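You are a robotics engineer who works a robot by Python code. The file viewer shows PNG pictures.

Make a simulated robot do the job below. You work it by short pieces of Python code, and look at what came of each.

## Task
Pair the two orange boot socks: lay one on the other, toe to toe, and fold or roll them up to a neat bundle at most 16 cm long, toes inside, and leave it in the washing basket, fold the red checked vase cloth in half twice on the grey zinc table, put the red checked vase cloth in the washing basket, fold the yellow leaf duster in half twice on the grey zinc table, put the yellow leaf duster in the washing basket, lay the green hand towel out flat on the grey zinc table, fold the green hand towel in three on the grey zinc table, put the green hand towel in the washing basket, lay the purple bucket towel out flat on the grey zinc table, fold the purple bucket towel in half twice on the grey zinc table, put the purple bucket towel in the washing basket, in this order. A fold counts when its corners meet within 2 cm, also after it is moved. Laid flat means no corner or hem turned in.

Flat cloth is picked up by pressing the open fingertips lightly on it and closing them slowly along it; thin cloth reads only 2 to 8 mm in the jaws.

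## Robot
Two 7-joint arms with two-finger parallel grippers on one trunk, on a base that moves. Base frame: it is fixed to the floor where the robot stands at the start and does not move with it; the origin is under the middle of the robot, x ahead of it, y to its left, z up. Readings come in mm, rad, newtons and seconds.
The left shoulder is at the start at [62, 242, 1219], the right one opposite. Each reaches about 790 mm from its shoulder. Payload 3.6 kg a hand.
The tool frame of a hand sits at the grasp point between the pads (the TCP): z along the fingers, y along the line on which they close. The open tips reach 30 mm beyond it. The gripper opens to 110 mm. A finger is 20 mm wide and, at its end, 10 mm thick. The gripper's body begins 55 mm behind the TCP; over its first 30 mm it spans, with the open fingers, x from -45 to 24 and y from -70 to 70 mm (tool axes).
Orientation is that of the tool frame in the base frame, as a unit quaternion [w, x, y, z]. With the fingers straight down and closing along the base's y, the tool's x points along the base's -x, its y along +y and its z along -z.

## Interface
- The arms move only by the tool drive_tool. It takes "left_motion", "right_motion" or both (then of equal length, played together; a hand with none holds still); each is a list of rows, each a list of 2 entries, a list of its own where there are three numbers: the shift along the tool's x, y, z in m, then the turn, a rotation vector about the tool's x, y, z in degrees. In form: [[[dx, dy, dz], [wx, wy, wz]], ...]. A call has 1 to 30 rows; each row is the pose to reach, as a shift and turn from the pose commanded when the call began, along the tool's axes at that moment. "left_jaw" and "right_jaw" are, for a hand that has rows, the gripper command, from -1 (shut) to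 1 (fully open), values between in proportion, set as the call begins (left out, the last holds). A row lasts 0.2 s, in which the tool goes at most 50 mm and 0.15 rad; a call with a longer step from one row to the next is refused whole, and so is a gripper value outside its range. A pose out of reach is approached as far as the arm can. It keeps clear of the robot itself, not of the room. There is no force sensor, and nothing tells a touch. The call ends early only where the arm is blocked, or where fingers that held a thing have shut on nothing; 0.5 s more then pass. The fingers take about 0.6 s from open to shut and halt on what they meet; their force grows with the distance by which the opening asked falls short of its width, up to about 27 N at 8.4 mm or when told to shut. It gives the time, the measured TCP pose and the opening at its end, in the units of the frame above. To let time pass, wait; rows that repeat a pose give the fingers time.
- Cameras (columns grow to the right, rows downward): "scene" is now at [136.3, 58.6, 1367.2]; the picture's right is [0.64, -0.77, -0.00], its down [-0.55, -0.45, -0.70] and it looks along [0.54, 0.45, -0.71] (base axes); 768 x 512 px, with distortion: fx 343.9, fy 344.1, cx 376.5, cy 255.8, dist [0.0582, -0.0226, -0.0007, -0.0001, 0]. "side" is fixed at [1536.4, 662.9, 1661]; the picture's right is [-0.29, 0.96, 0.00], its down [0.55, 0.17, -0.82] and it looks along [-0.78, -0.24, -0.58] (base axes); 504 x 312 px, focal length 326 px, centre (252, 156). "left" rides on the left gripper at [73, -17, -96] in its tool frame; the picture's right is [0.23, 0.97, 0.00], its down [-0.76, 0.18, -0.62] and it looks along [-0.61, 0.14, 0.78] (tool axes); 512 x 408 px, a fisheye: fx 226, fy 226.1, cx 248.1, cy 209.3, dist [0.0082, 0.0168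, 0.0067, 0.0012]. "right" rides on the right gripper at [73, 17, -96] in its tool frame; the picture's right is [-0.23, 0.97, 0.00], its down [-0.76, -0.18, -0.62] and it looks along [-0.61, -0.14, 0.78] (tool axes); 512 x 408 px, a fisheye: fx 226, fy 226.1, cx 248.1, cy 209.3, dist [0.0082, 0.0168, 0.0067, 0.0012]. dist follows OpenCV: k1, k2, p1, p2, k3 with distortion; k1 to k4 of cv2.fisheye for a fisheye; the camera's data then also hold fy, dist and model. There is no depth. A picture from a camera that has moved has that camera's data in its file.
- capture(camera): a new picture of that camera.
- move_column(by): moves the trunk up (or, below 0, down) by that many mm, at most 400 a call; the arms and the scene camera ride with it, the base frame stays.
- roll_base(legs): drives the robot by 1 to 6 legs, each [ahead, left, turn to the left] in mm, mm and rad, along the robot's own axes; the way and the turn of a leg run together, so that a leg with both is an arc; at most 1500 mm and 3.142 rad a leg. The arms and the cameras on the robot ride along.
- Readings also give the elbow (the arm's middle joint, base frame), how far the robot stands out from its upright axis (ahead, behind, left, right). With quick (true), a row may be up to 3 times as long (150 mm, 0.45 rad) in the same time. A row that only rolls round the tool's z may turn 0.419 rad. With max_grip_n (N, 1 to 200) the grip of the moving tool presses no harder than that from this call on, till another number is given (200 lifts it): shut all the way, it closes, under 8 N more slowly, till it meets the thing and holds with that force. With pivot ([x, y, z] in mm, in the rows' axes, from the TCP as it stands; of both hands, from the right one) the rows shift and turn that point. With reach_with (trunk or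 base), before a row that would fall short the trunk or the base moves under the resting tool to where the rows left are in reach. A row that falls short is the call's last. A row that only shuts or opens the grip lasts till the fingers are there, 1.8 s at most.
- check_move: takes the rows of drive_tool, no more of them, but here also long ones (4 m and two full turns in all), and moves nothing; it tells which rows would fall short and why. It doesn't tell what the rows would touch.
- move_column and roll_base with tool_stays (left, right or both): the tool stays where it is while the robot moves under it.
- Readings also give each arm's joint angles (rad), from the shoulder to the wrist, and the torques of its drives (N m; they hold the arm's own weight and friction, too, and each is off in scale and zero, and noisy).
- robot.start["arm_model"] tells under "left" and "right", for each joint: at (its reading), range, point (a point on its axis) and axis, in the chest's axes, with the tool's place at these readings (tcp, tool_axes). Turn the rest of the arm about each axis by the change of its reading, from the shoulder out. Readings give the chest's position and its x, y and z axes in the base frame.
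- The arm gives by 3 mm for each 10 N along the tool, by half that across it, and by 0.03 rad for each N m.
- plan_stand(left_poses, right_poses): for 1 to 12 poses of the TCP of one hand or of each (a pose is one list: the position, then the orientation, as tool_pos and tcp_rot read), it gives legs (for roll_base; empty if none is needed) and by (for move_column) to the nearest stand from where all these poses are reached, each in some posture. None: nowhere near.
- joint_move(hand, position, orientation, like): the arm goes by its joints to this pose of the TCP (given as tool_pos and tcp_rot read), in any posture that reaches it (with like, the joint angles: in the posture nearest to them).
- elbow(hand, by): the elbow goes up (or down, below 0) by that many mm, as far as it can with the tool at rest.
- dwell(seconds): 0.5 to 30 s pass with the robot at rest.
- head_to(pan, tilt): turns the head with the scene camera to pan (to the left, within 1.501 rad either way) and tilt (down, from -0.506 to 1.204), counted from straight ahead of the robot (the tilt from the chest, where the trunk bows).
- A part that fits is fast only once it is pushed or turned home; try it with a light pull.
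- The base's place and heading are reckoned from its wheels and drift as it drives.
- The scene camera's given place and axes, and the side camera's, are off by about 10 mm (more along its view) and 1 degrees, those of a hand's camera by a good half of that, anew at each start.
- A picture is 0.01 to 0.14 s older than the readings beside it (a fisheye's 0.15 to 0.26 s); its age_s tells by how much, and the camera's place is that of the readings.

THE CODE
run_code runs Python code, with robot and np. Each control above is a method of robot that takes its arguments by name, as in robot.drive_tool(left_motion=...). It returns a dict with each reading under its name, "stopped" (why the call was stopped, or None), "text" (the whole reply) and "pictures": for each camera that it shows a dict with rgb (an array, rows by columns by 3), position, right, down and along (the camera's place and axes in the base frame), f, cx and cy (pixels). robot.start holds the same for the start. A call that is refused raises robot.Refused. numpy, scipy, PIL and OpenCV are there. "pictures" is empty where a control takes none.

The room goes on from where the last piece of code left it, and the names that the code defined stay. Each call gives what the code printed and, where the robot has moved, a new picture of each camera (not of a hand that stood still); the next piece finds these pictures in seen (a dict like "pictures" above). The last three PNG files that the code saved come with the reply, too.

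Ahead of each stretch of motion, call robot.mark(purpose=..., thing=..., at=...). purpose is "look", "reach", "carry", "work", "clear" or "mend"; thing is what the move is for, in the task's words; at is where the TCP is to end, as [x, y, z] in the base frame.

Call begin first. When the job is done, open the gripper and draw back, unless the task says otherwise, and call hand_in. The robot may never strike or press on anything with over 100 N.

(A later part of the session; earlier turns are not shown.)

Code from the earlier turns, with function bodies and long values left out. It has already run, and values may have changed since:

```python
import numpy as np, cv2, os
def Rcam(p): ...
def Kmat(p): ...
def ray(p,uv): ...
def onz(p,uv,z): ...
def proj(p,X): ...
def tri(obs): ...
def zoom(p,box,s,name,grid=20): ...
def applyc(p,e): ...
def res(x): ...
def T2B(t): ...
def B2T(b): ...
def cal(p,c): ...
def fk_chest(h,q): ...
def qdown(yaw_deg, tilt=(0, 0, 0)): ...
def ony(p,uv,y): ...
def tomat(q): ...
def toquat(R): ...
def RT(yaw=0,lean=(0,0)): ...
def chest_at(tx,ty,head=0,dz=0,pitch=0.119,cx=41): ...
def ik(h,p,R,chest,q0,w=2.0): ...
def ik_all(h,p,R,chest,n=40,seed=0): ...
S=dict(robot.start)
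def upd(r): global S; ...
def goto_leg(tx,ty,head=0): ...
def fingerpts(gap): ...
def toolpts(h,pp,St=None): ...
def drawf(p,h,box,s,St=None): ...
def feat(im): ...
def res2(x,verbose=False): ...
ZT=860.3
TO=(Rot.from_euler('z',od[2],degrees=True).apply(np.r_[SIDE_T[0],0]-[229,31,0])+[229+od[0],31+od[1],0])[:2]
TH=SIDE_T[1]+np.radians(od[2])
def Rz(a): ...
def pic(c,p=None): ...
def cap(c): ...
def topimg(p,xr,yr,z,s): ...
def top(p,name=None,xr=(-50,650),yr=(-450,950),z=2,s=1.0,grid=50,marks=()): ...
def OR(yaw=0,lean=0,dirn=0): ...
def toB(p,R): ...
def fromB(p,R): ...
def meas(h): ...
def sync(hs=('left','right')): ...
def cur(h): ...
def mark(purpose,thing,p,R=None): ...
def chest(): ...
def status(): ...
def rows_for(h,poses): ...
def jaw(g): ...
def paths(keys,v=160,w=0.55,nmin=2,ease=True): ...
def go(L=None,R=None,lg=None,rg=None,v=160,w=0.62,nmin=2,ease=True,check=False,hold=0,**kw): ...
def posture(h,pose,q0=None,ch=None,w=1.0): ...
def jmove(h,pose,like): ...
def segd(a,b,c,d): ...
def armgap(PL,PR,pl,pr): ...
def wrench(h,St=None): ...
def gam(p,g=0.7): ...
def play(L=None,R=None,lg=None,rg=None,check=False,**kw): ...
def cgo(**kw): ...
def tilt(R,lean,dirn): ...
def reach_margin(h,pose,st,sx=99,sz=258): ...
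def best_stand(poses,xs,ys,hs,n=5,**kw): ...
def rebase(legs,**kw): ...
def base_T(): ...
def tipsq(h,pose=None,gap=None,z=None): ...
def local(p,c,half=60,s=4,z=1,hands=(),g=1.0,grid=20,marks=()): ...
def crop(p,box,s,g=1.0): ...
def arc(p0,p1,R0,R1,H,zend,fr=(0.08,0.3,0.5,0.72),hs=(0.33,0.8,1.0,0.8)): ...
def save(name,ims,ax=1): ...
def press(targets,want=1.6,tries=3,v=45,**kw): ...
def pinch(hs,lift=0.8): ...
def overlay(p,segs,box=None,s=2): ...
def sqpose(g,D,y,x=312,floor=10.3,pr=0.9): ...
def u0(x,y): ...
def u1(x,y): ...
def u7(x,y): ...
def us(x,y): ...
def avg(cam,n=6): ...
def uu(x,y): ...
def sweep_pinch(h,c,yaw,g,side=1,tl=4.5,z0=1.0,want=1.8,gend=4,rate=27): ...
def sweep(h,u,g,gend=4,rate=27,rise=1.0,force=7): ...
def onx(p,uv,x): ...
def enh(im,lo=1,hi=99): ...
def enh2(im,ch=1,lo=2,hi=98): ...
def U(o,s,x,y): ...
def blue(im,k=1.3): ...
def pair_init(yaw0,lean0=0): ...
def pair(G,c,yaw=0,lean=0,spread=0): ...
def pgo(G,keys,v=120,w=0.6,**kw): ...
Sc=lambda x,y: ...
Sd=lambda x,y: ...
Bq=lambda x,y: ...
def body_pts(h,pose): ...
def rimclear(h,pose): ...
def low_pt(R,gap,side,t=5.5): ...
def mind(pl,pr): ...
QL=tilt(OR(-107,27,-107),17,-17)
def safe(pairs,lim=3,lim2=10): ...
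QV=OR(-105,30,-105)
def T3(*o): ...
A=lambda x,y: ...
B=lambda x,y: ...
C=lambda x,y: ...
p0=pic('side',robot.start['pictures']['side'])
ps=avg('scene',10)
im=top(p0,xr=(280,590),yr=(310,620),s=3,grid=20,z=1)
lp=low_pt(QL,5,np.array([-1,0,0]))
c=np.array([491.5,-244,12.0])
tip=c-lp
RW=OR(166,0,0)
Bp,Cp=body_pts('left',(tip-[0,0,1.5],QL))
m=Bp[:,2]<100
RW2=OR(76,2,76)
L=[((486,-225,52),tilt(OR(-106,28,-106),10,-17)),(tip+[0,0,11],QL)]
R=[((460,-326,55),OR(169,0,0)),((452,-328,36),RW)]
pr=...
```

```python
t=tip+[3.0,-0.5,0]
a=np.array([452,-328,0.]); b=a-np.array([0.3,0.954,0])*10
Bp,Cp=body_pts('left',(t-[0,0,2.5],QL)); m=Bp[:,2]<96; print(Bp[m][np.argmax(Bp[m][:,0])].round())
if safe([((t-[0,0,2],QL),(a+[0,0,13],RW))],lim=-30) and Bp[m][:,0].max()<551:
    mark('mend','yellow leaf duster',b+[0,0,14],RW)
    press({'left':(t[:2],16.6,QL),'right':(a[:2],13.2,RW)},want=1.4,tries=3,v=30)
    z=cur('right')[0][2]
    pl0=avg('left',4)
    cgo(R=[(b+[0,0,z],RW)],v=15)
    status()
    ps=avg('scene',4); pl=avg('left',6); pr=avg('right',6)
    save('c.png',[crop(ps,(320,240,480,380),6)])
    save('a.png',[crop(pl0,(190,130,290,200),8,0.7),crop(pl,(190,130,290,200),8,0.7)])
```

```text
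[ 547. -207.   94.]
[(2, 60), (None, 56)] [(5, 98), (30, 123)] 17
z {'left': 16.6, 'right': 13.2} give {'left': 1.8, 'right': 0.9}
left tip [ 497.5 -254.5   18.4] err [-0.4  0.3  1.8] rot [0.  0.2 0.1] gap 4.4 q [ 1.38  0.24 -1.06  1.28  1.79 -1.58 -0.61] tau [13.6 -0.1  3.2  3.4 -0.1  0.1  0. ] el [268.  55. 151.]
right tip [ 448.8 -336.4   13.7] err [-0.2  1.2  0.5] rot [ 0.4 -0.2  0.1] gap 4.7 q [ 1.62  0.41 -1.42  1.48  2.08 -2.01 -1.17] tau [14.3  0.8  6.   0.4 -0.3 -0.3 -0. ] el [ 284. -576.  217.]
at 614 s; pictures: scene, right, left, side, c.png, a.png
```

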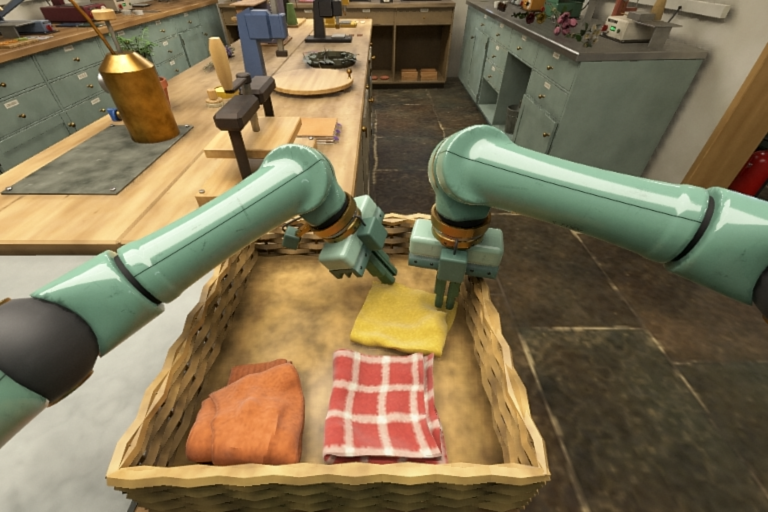

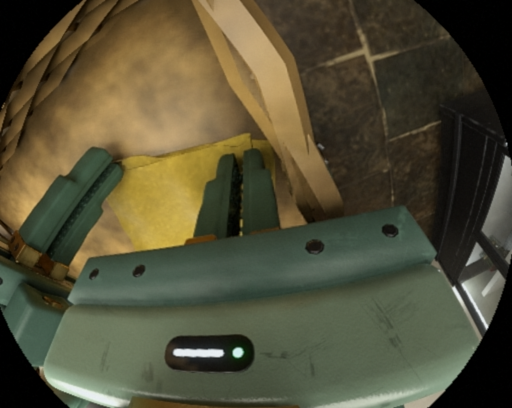

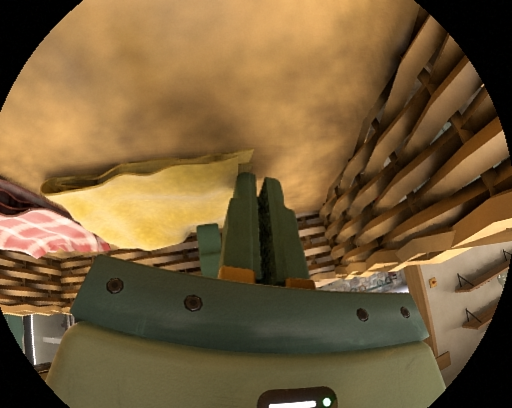

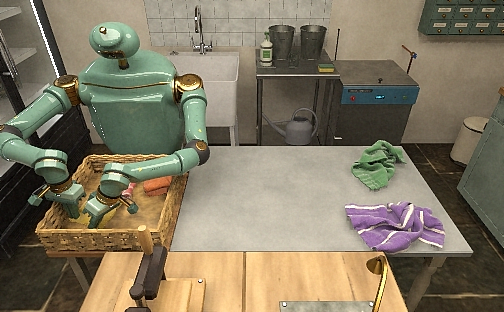

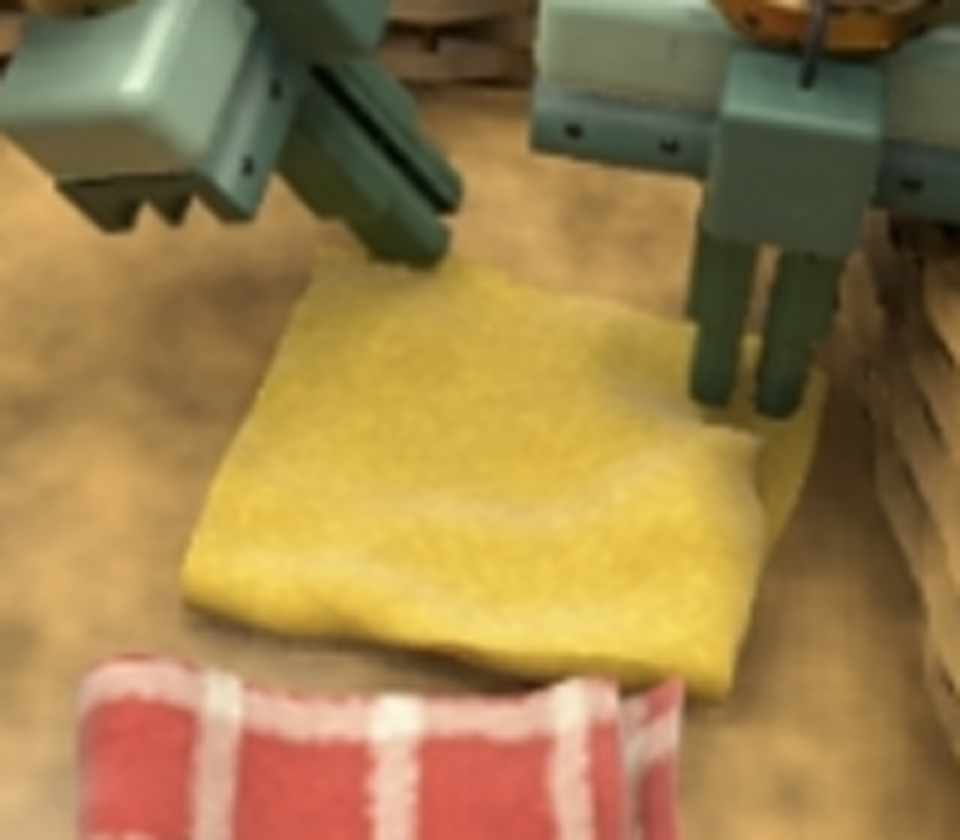

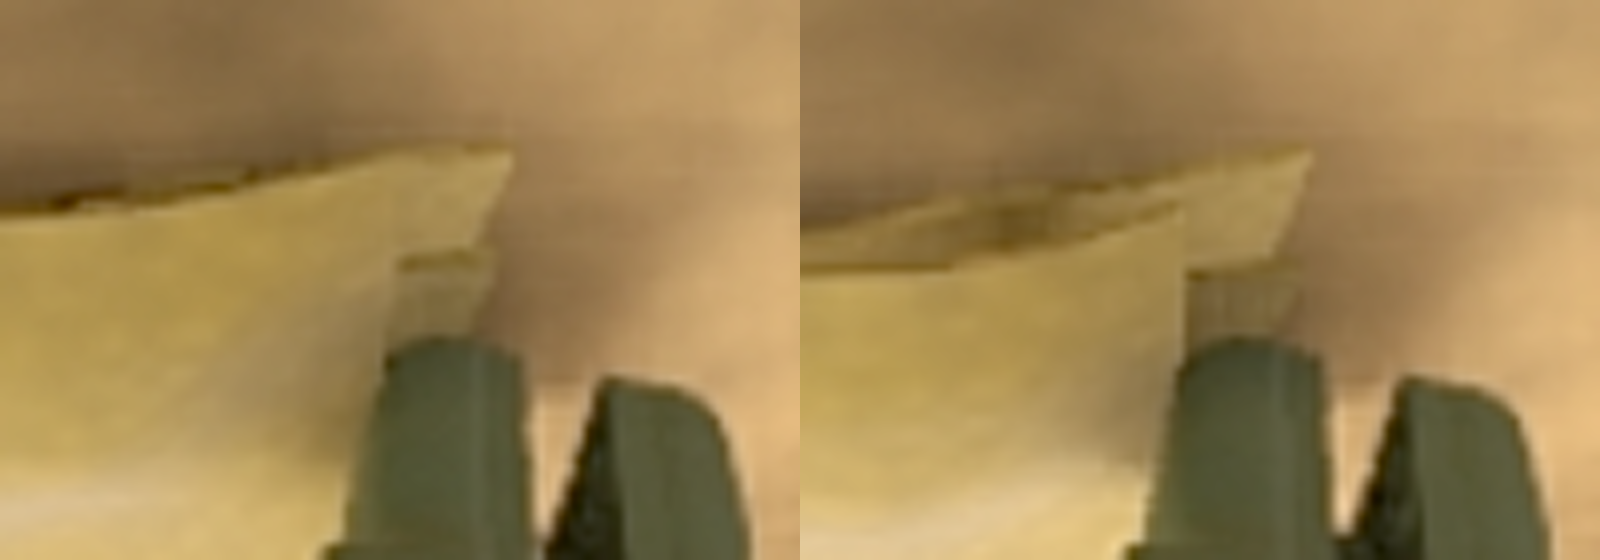

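```python
pL,RL=cur('left'); pR=cur('right')[0]
L=[(pL+[0,1,20],RL),((478,-200,66),QV)]
R=[(pR+[0,0,22],RW),((470,-318,72),OR(172,0,0))]
if safe(list(zip(L,R)),lim=0):
    mark('clear','yellow leaf duster',R[-1][0],R[-1][1])
    cgo(L=L,R=R,v=80)
    ps=avg('scene',6); pl=avg('left',8); pr=avg('right',8)
    save('a.png',[local(pl,(450,-280),half=90,s=4.5,z=12),local(pr,(450,-280),half=90,s=4.5,z=12,g=0.8)])
    save('b.png',[crop(pl,(245,125,325,185),10,0.7),crop(pr,(135,110,215,170),10,0.8)])
```

```text
[(21, 80), (None, 76)] [(27, 120), (52, 145)] 28
[(35, 128), (56, 111)] [(64, 157), (89, 182)] 54
at 616 s; pictures: scene, right, left, side, a.png, b.png
```

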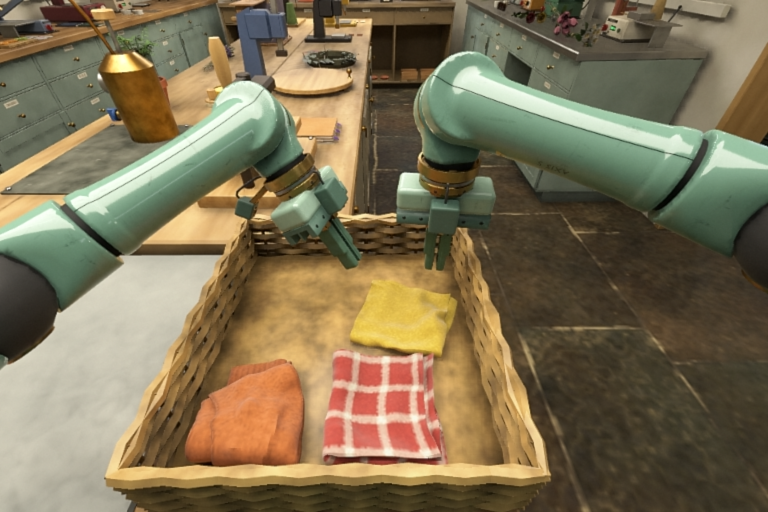

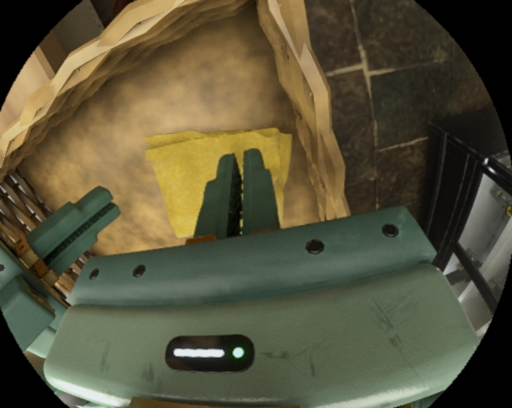

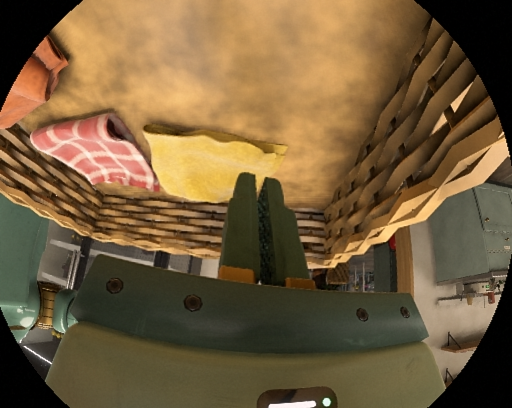

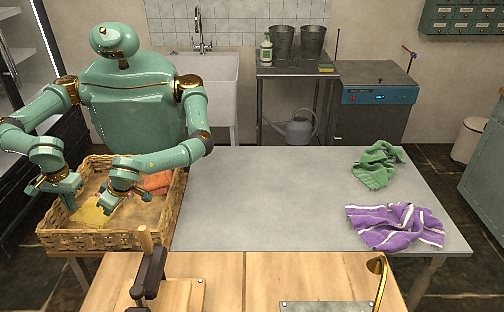

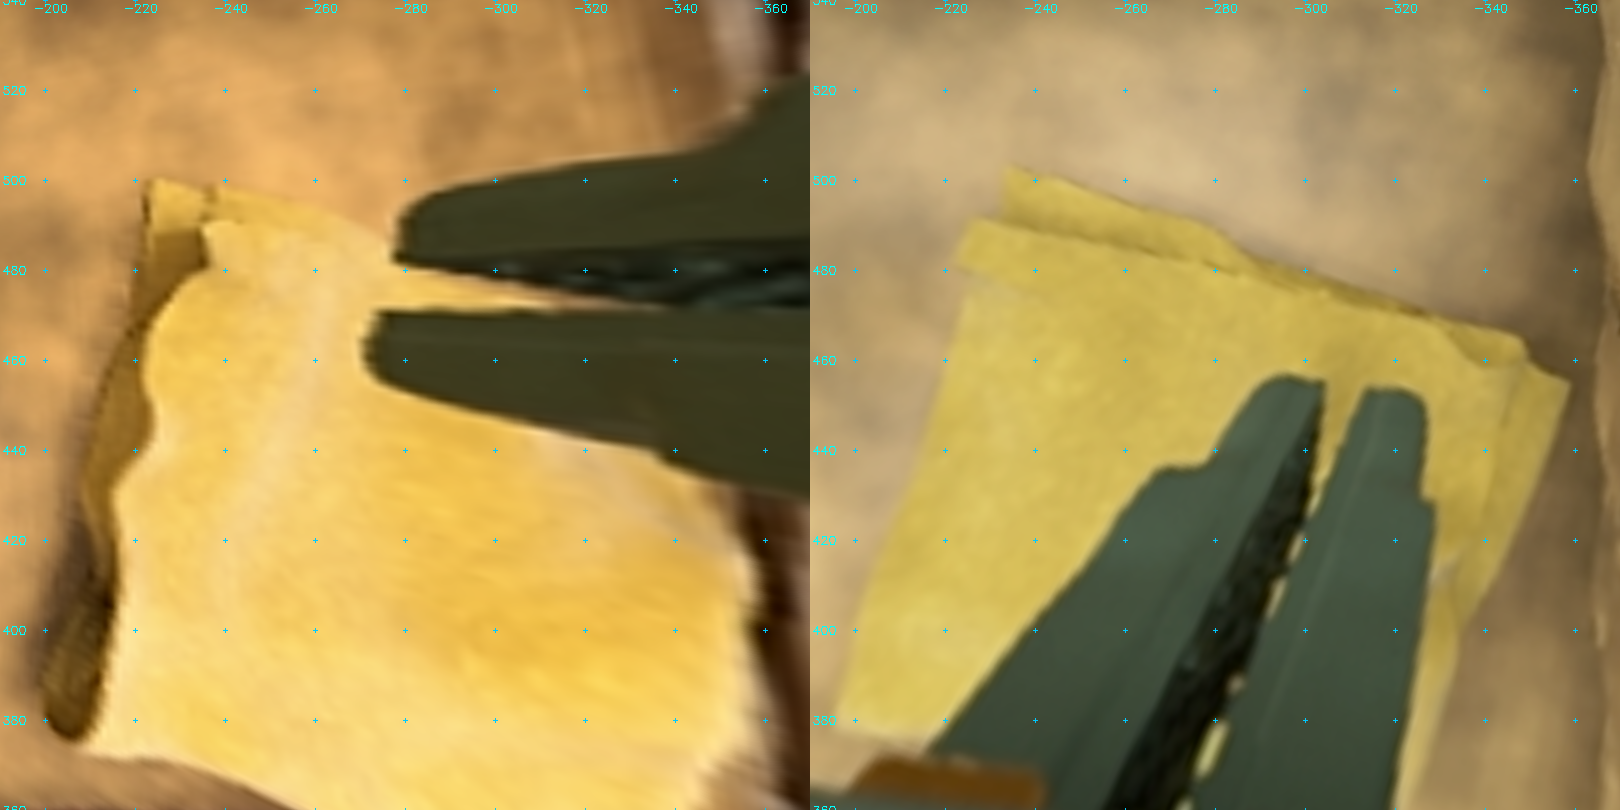

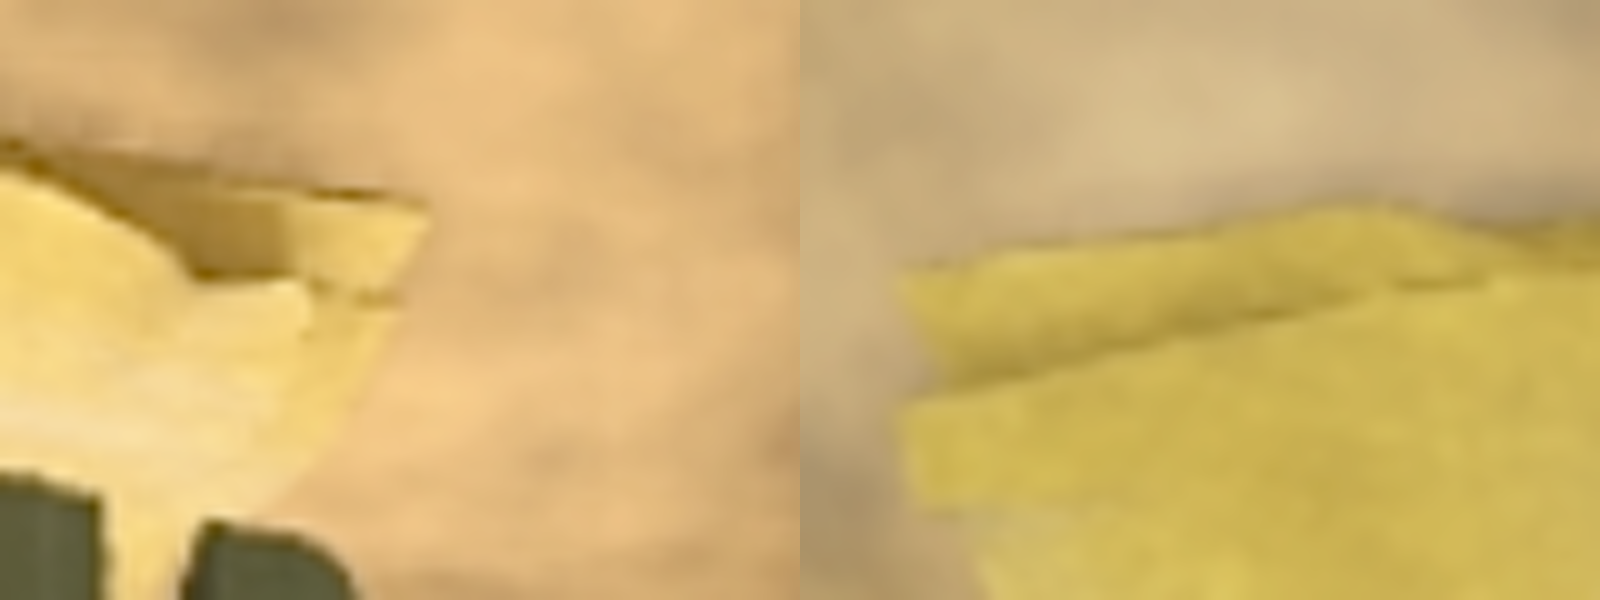

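```python
print(S['text'] if 'text' in S else S.keys())
print(TO,TH,base_T())
pd=avg('side',16)
save('a.png',[crop(pd,(330,125,480,265),8)])
```

```text
t: 615.6
left_tool_pos: [972.5, 23.1, 952.7]
left_tcp_rot: [0.187, 0.674, 0.691, -0.18]
left_finger_gap: 4.7
left_joint angles: [1.525, 0.3, -1.082, 1.154, 2.251, -1.918, -0.433]
left_joint torques: [15.85, 0.14, 3.9, 3.71, 0.39, 0.45, 0.01]
left_elbow: [702.0, 210.9, 1054.9]
right_tool_pos: [998.6, -108.6, 962.8]
right_tcp_rot: [-0.004, 0.997, 0.078, 0.002]
right_finger_gap: 4.4
right_joint angles: [1.742, 0.318, -1.393, 1.332, 2.222, -2.121, -1.253]
right_joint torques: [16.68, 0.17, 7.37, 0.35, -0.28, 0.12, 0.04]
right_elbow: [897.0, -379.0, 1112.1]
left joints allow a turn about the tool's z of: [2.967, -3.84]
right joints allow a turn about the tool's z of: [4.887, -2.094]
trunk travel left (down, up): [-236.0, 527.0]
robot x, y, heading: [414.5, -203.7, 0.311]
stands out: [670.0, 300.0, 390.0, 380.0]
chest position: [493.2, -180.0, 1123.6]
chest axes: [[0.9312, 0.2973, -0.2108], [-0.3041, 0.9526, 0.0001], [0.2009, 0.064, 0.9775]]
head pan, tilt: [0.0, 0.702]
[457.41158181  61.15241063] 0.292626880846654 [-117.5 -241.2    1.1]
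at 616 s; pictures: a.png
```

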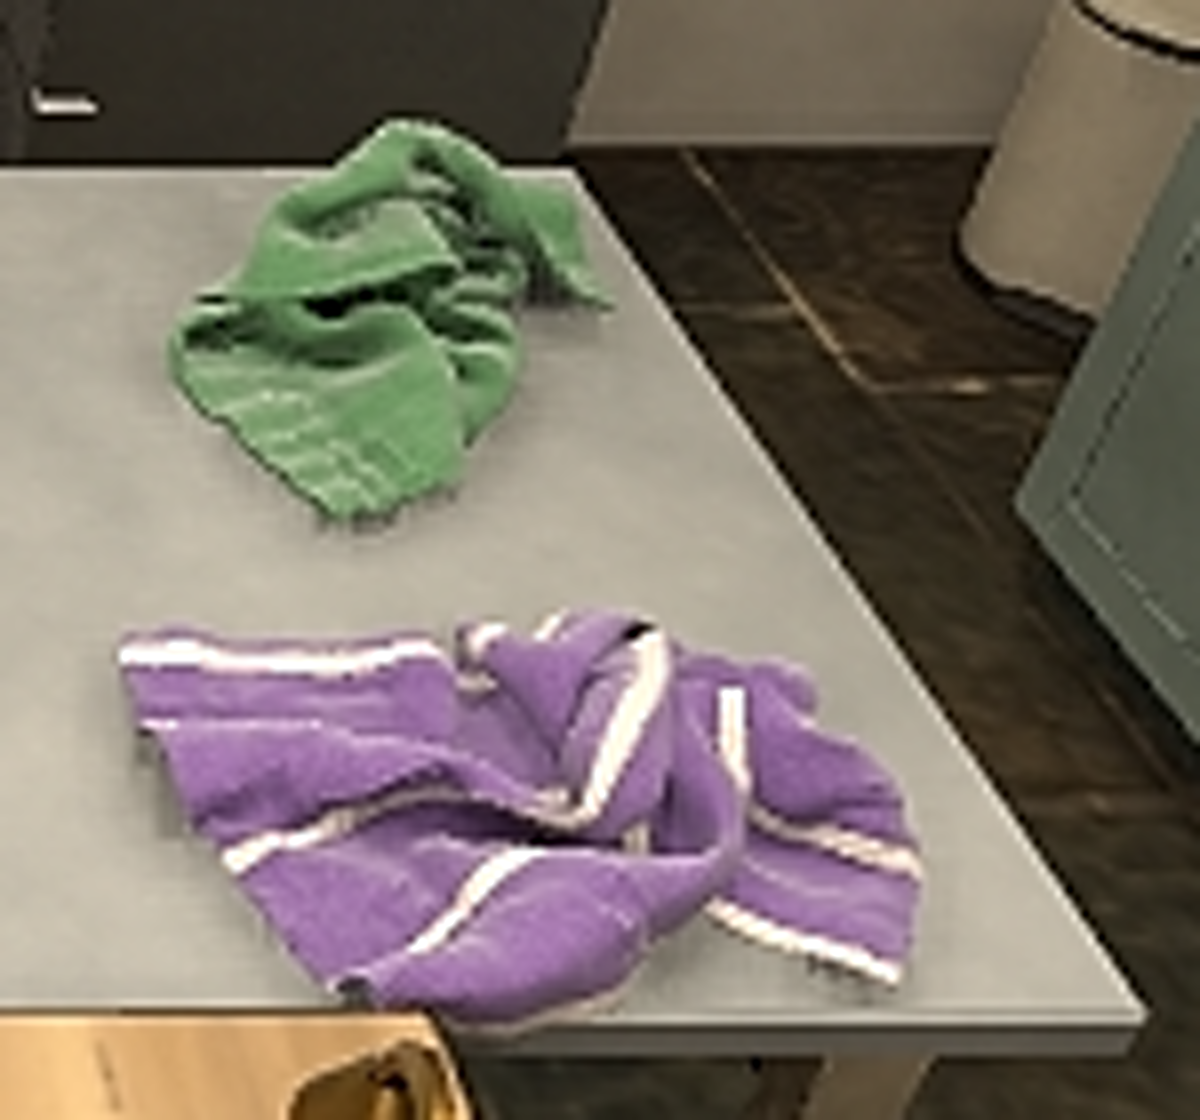

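```python
print(ZT)
D=lambda x,y:U((330,125),8,x,y)
for nm,uv in [('wall',D(700,148)),('wall2',D(980,148)),('bin',D(962,250)),('bin2',D(1080,335)),('cab',D(1015,505)),('cab2',D(1190,770)),('app',D(568,155))]:
    print(nm,onz(pd,uv,-ZT).round())
save('a.png',[crop(pd,(180,0,504,200),4,0.7)])
save('b.png',[crop(pic('scene',robot.start['pictures']['scene']),(0,0,768,512),1.5,0.8)])
```

```text
860.3
wall [[-1338.  1785.  -860.]]
wall2 [[-1338.  2110.  -860.]]
bin [[-1132.  1988.  -860.]]
bin2 [[-978. 2036. -860.]]
cab [[-706. 1829. -860.]]
cab2 [[-361. 1803. -860.]]
app [[-1323.  1626.  -860.]]
at 616 s; pictures: a.png, b.png
```

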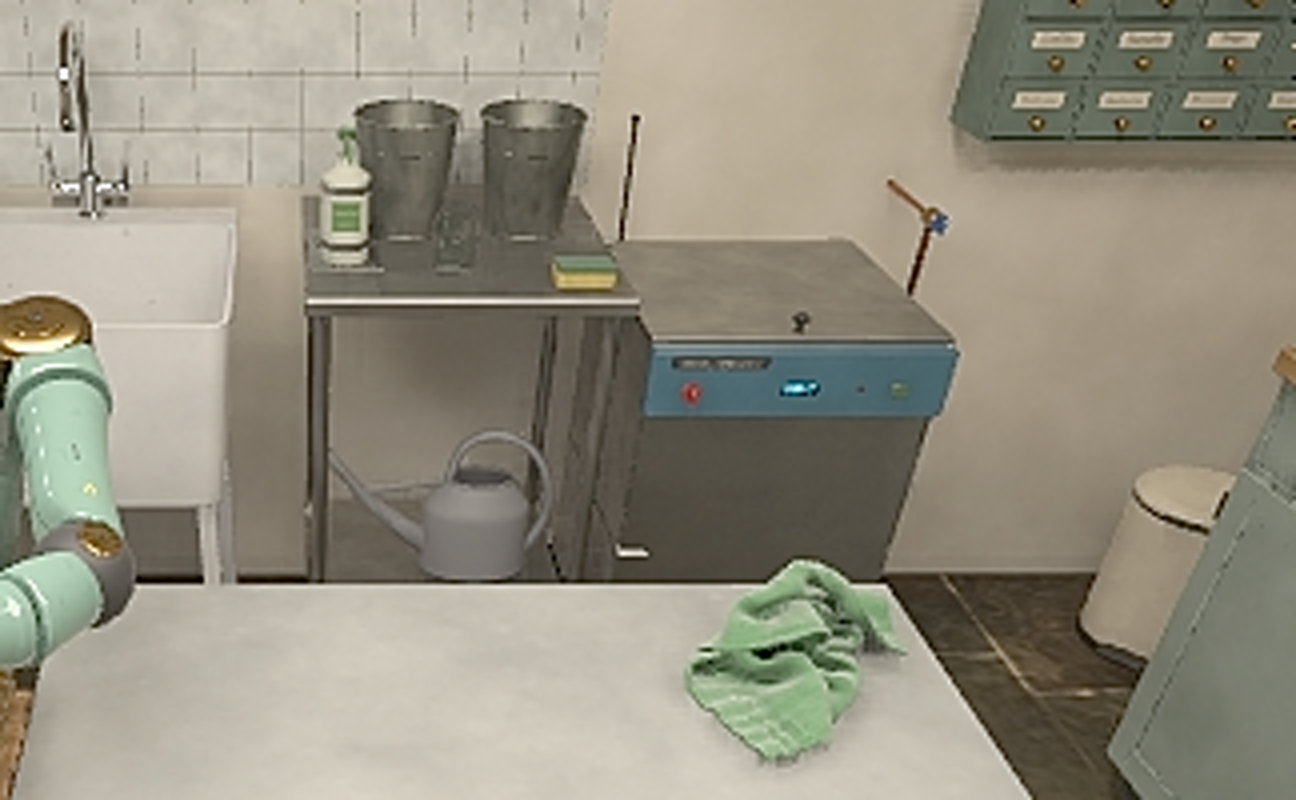

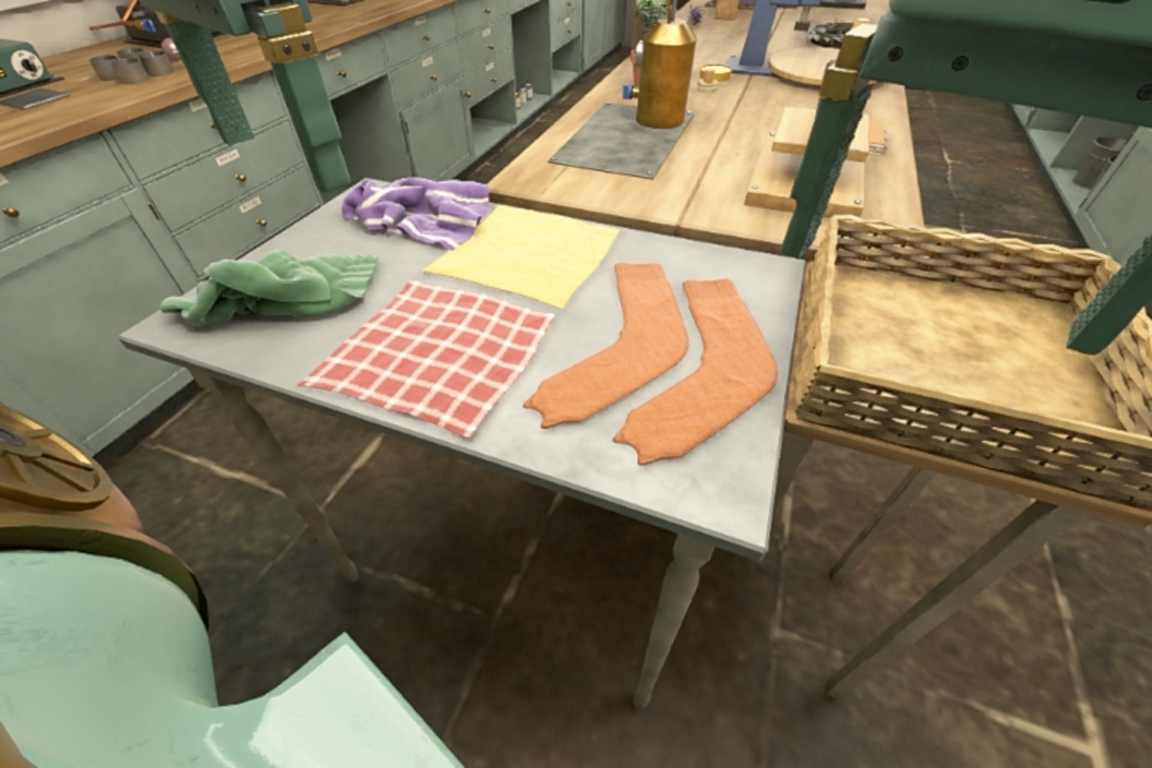

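```python
E=lambda x,y:U((180,0),4,x,y)
d=ray(pd,E(848,240))[0]; o=pd['position']; X=o+d*((-1320-o[0])/d[0]); print(X.round(), onz(pd,E(958,345),X[2]).round())
L=[((465,-170,130),OR(-100,20,-100)),((400,0,190),OR(-90,5,0))]
R=[((460,-330,135),OR(160,0,0)),((400,-470,190),OR(100,5,0))]
mark('clear','yellow leaf duster',R[-1][0],R[-1][1])
cgo(L=L,R=R,lg=50,rg=50,v=200,w=0.7)
bx,by=-290,700
l1=goto_leg(-232,-185,0)
print(l1)
```

```text
[-1320.  1346.   -67.] [[-808. 1349.  -67.]]
[-113.9914149846172, 57.26512250970947, -0.018373119153345996]
at 618 s; pictures: scene, right, left, side
```

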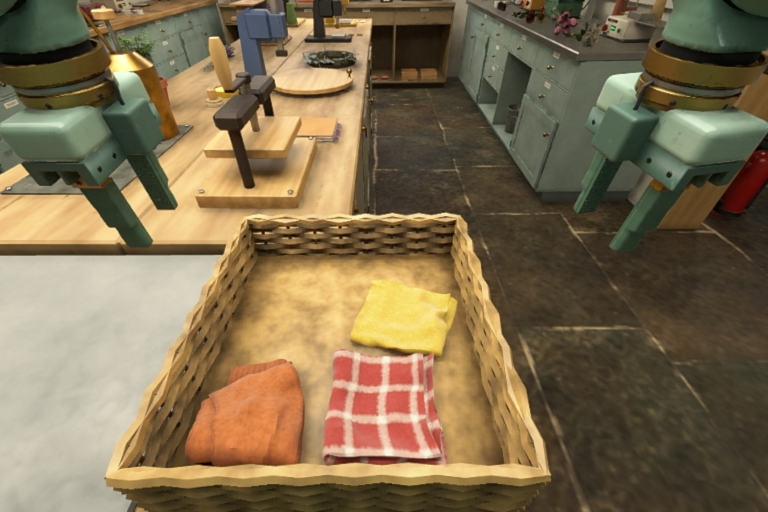

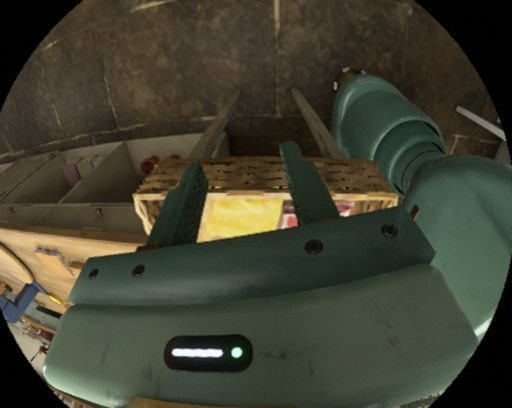

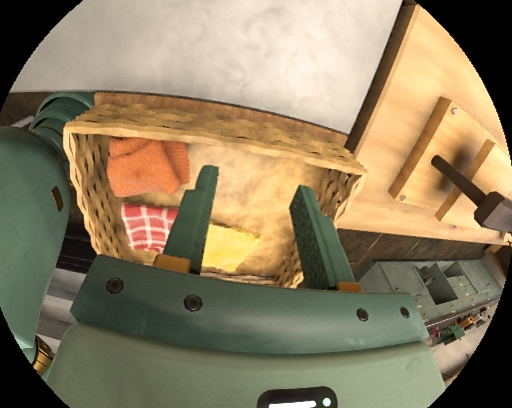

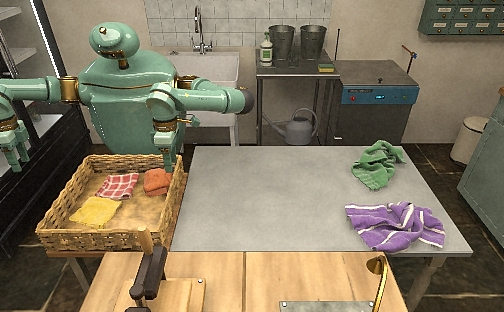

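```python
robot.mark(purpose='reach',thing='green hand towel',at=[float(v) for v in T2B([230,945,220])])
r=rebase([l1,[-58,885,0]]); print(r['stopped'],base_T()); status()
ps=avg('scene',8); pd=avg('side',8); pl=avg('left',4); pr=avg('right',4)
save('a.png',[top(ps,xr=(-20,360),yr=(600,930),s=2.6,z=15,grid=50),top(pd,xr=(-20,360),yr=(600,930),s=2.6,z=15,grid=50)])
```

```text
None [-277.7  729.4   -0.3]
left tip [239.5 962.1 189.9] err [0. 0. 0.] rot [0. 0. 0.] gap 49.7 q [ 2.02  0.82 -1.4   1.76  2.56 -2.28  0.22] tau [12.6 -0.7  4.4 -1.1 -0.1  0.1  0. ] el [  48. 1178.  319.]
right tip [228.  491.2 189.1] err [0. 0. 0.] rot [0. 0. 0.] gap 50.2 q [ 2.24  0.84 -1.7   1.8   2.53 -2.04 -0.09] tau [12.3 -2.2  7.4 -2.4 -0.3  0.  -0. ] el [ 23. 275. 359.]
at 625 s; pictures: scene, right, left, side, a.png
```

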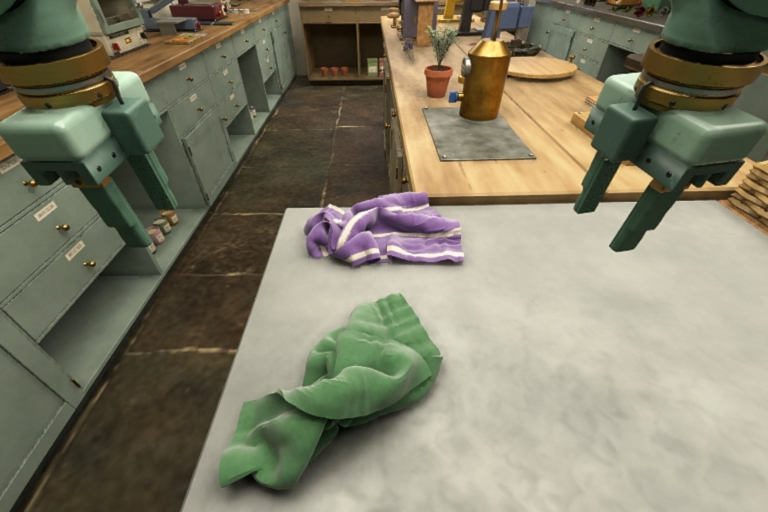

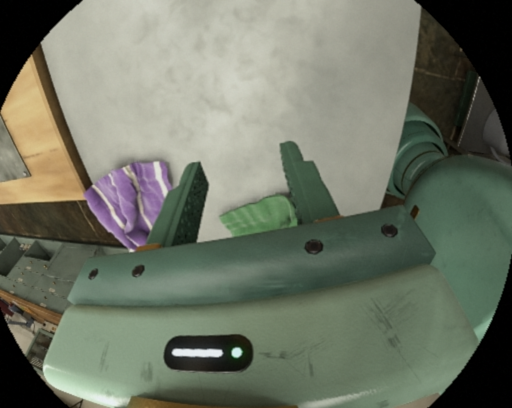

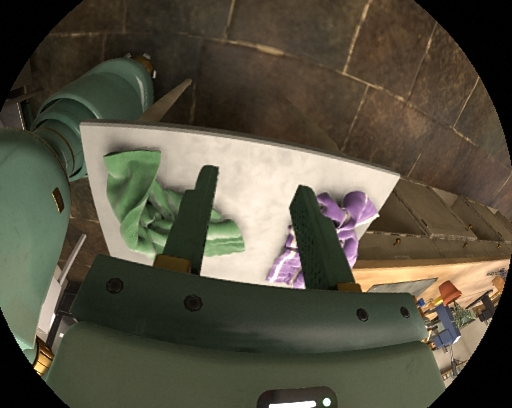

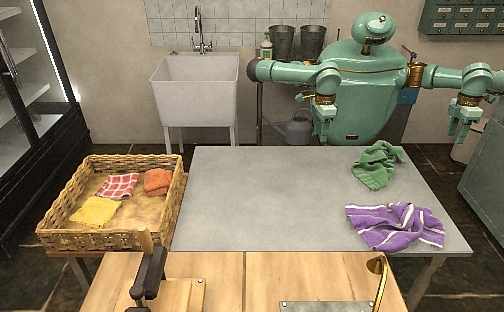

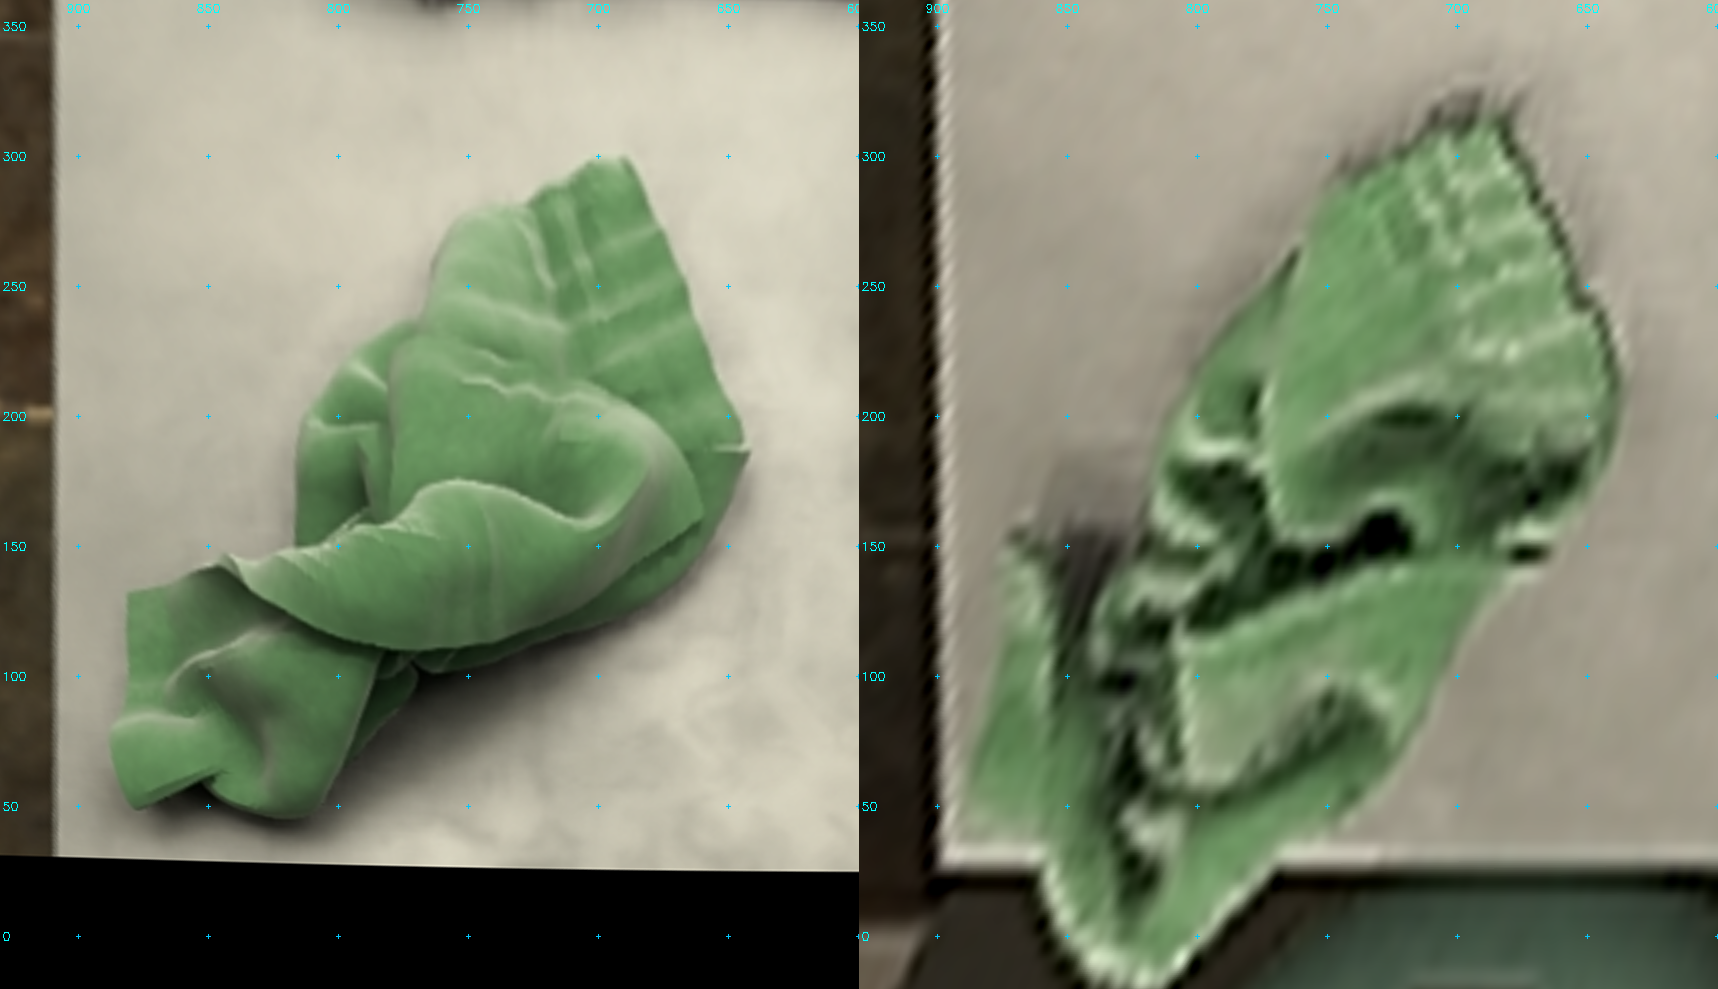

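```python
ps=avg('scene',16); pl=avg('left',12); pr=avg('right',12); pd=avg('side',24)
save('a.png',[crop(ps,(205,280,455,500),5,0.8)])
save('b.png',[crop(pl,(90,135,260,275),8,0.8)])
save('c.png',[crop(pd,(342,132,415,198),14,0.9)])
```

```text
at 625 s; pictures: a.png, b.png, c.png
```

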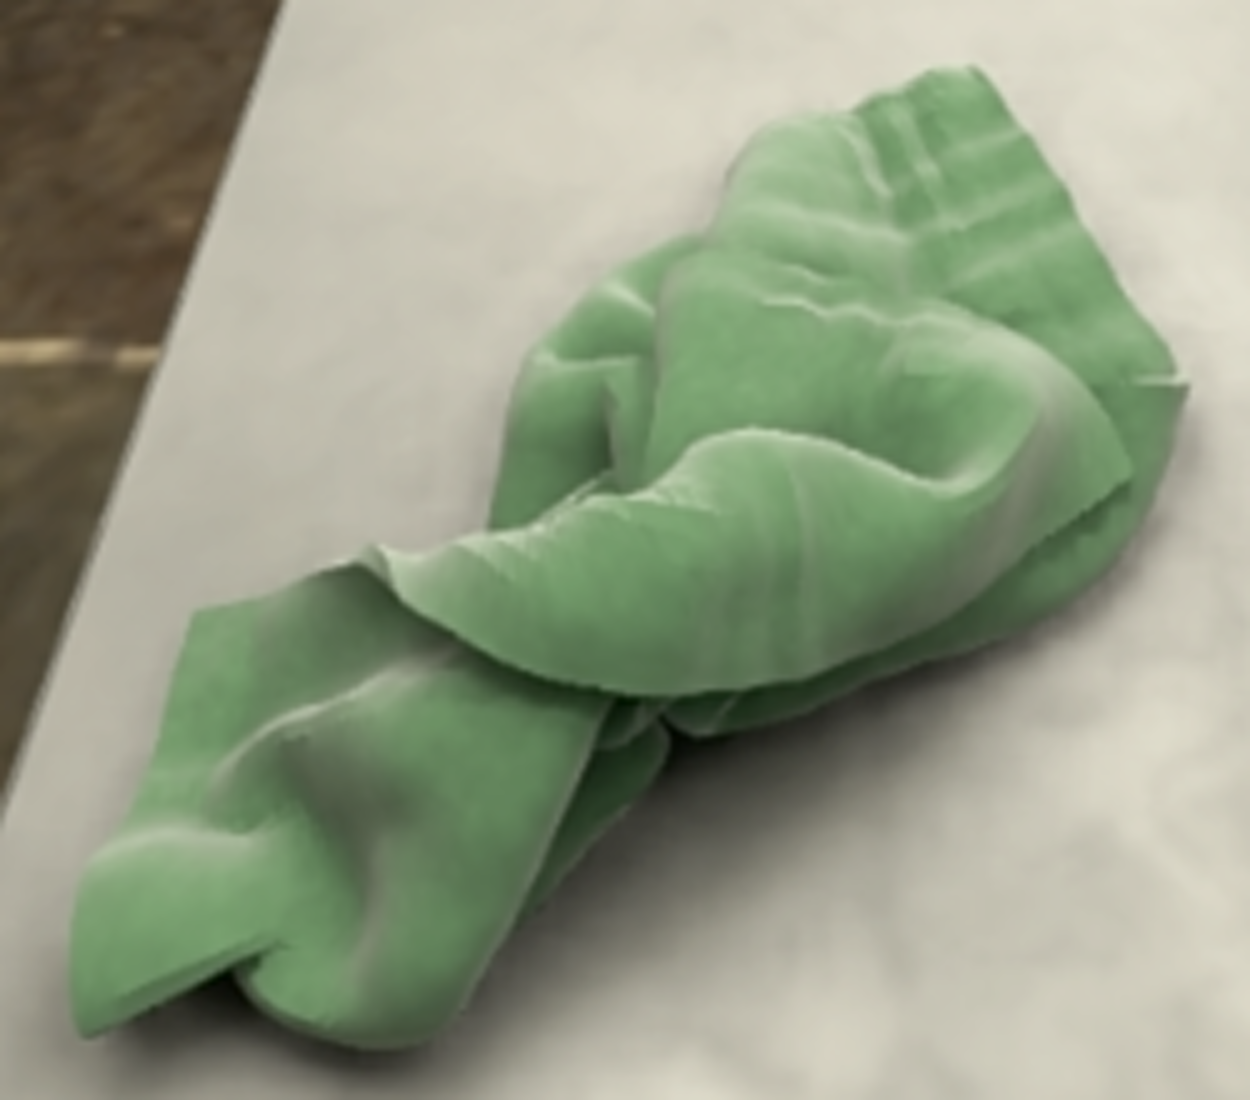

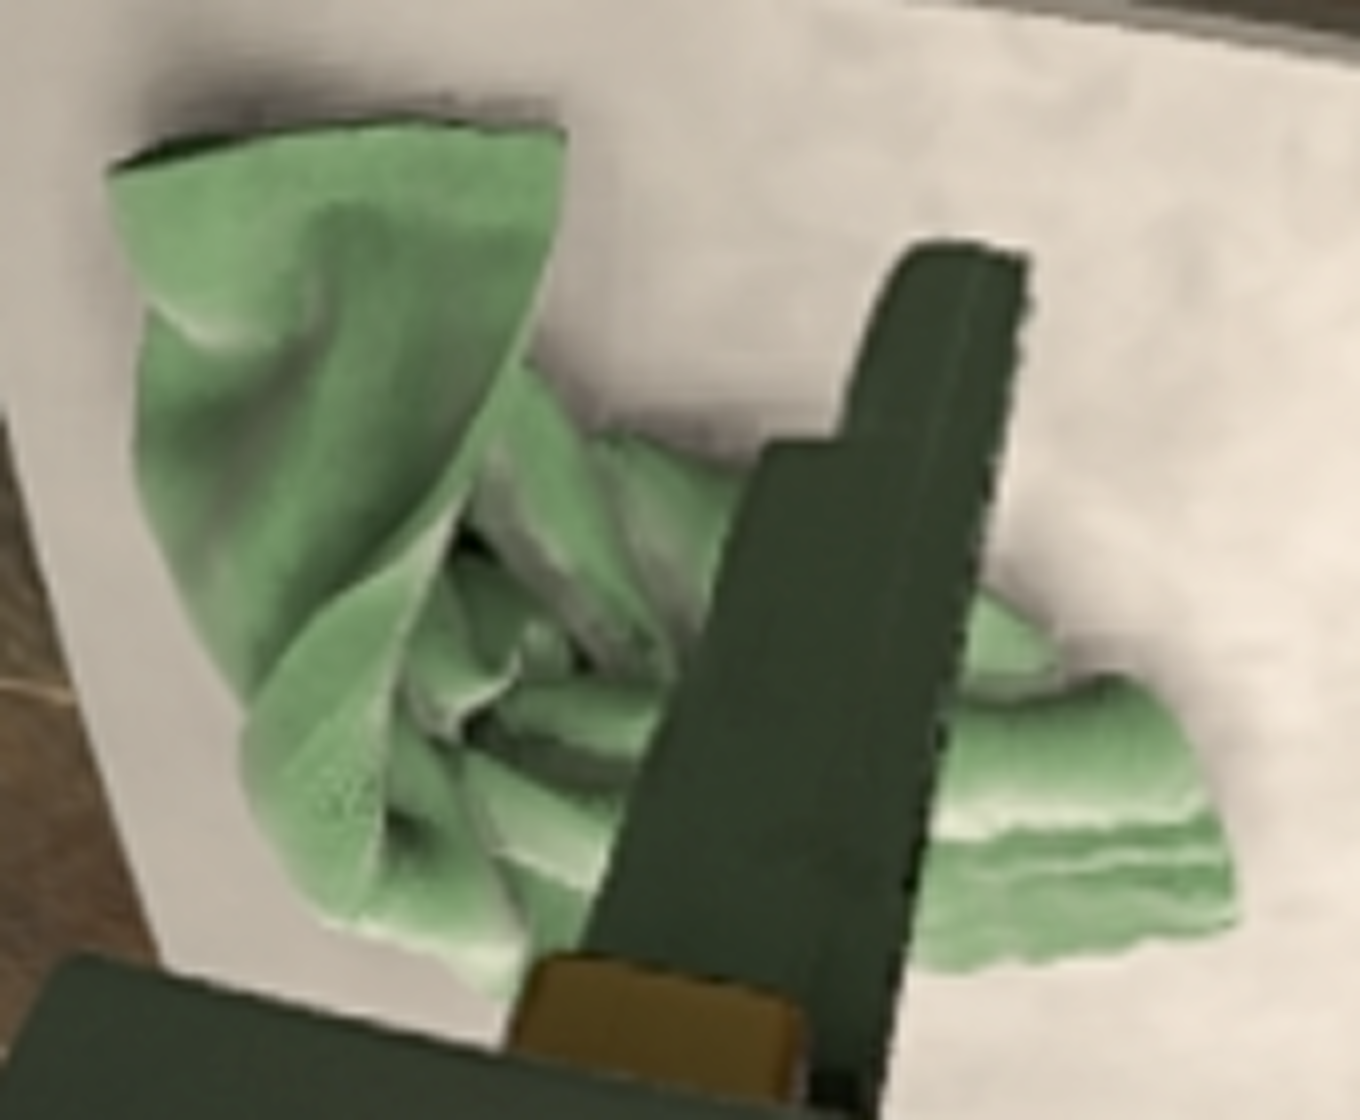

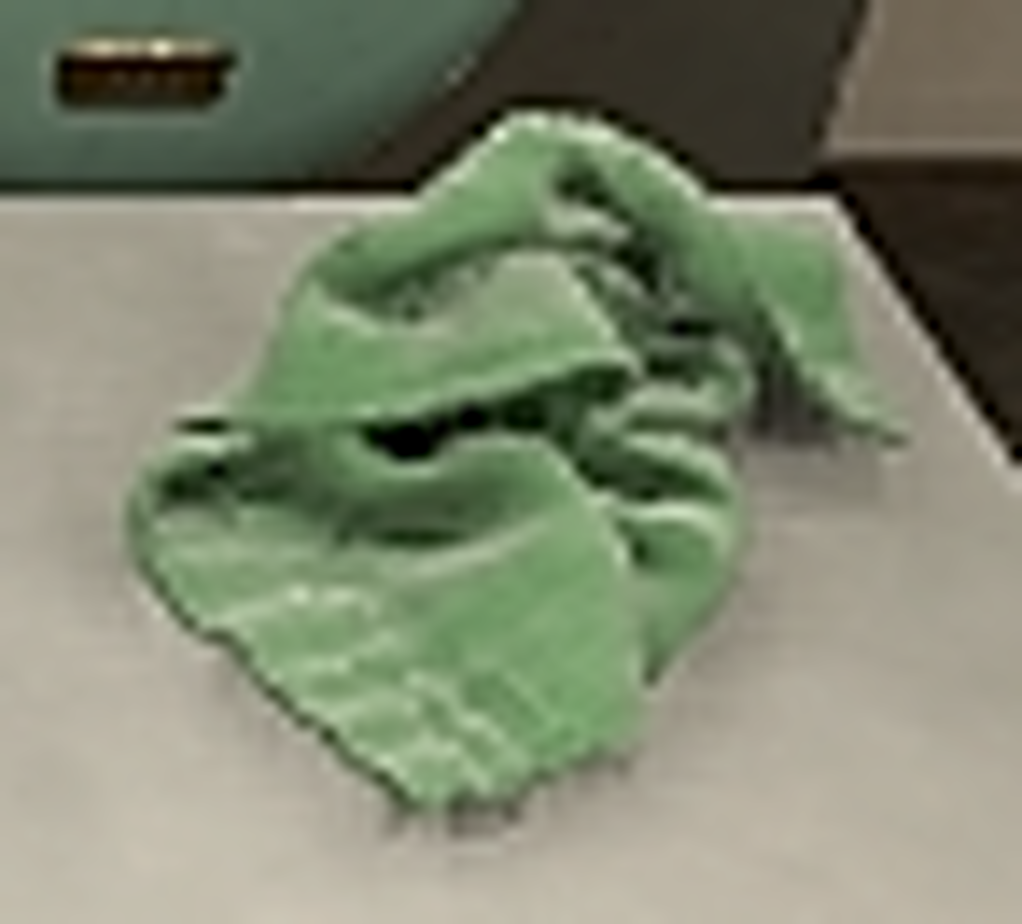

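```python
Sx=lambda x,y:U((205,280),5,x,y); Lx=lambda x,y:U((90,135),8,x,y); Dx=lambda x,y:U((342,132),14,x,y)
print('A',T3((ps,Sx(192,610)),(pl,Lx(568,130))),T3((ps,Sx(192,610)),(pd,Dx(908,438))))
print('B',T3((ps,Sx(975,68)),(pl,Lx(1238,922))))
print('C',T3((ps,Sx(1132,480)),(pd,Dx(175,428))),T3((ps,Sx(1190,385)),(pd,Dx(175,428))))
print('fold',T3((ps,Sx(90,1035)),(pl,Lx(105,178))))
print('top',T3((ps,Sx(750,428)),(pl,Lx(345,920))),T3((ps,Sx(375,548)),(pl,Lx(455,520))))
save('a.png',[crop(pr,(205,175,320,250),11,0.8)])
save('b.png',[crop(ps,(340,310,455,430),10,0.7)])
```

```text
A (array([136.9, 885.6,   5.4]), array([0.5, 0.5])) (array([137.4, 884.3,   4. ]), array([1.4, 1.4]))
B (array([303.7, 689.1,   7.7]), array([1.3, 1.3]))
C (array([156.4, 661.1,  21.1]), array([0., 0.])) (array([174.4, 649.7,  35.4]), array([4.1, 4.1]))
fold (array([ 47.3, 875.1,  20.3]), array([0.3, 0.3]))
top (array([114.8, 754.9,  96.3]), array([10.6, 10.6])) (array([125.8, 831. ,  53.2]), array([0.7, 0.7]))
at 625 s; pictures: a.png, b.png
```

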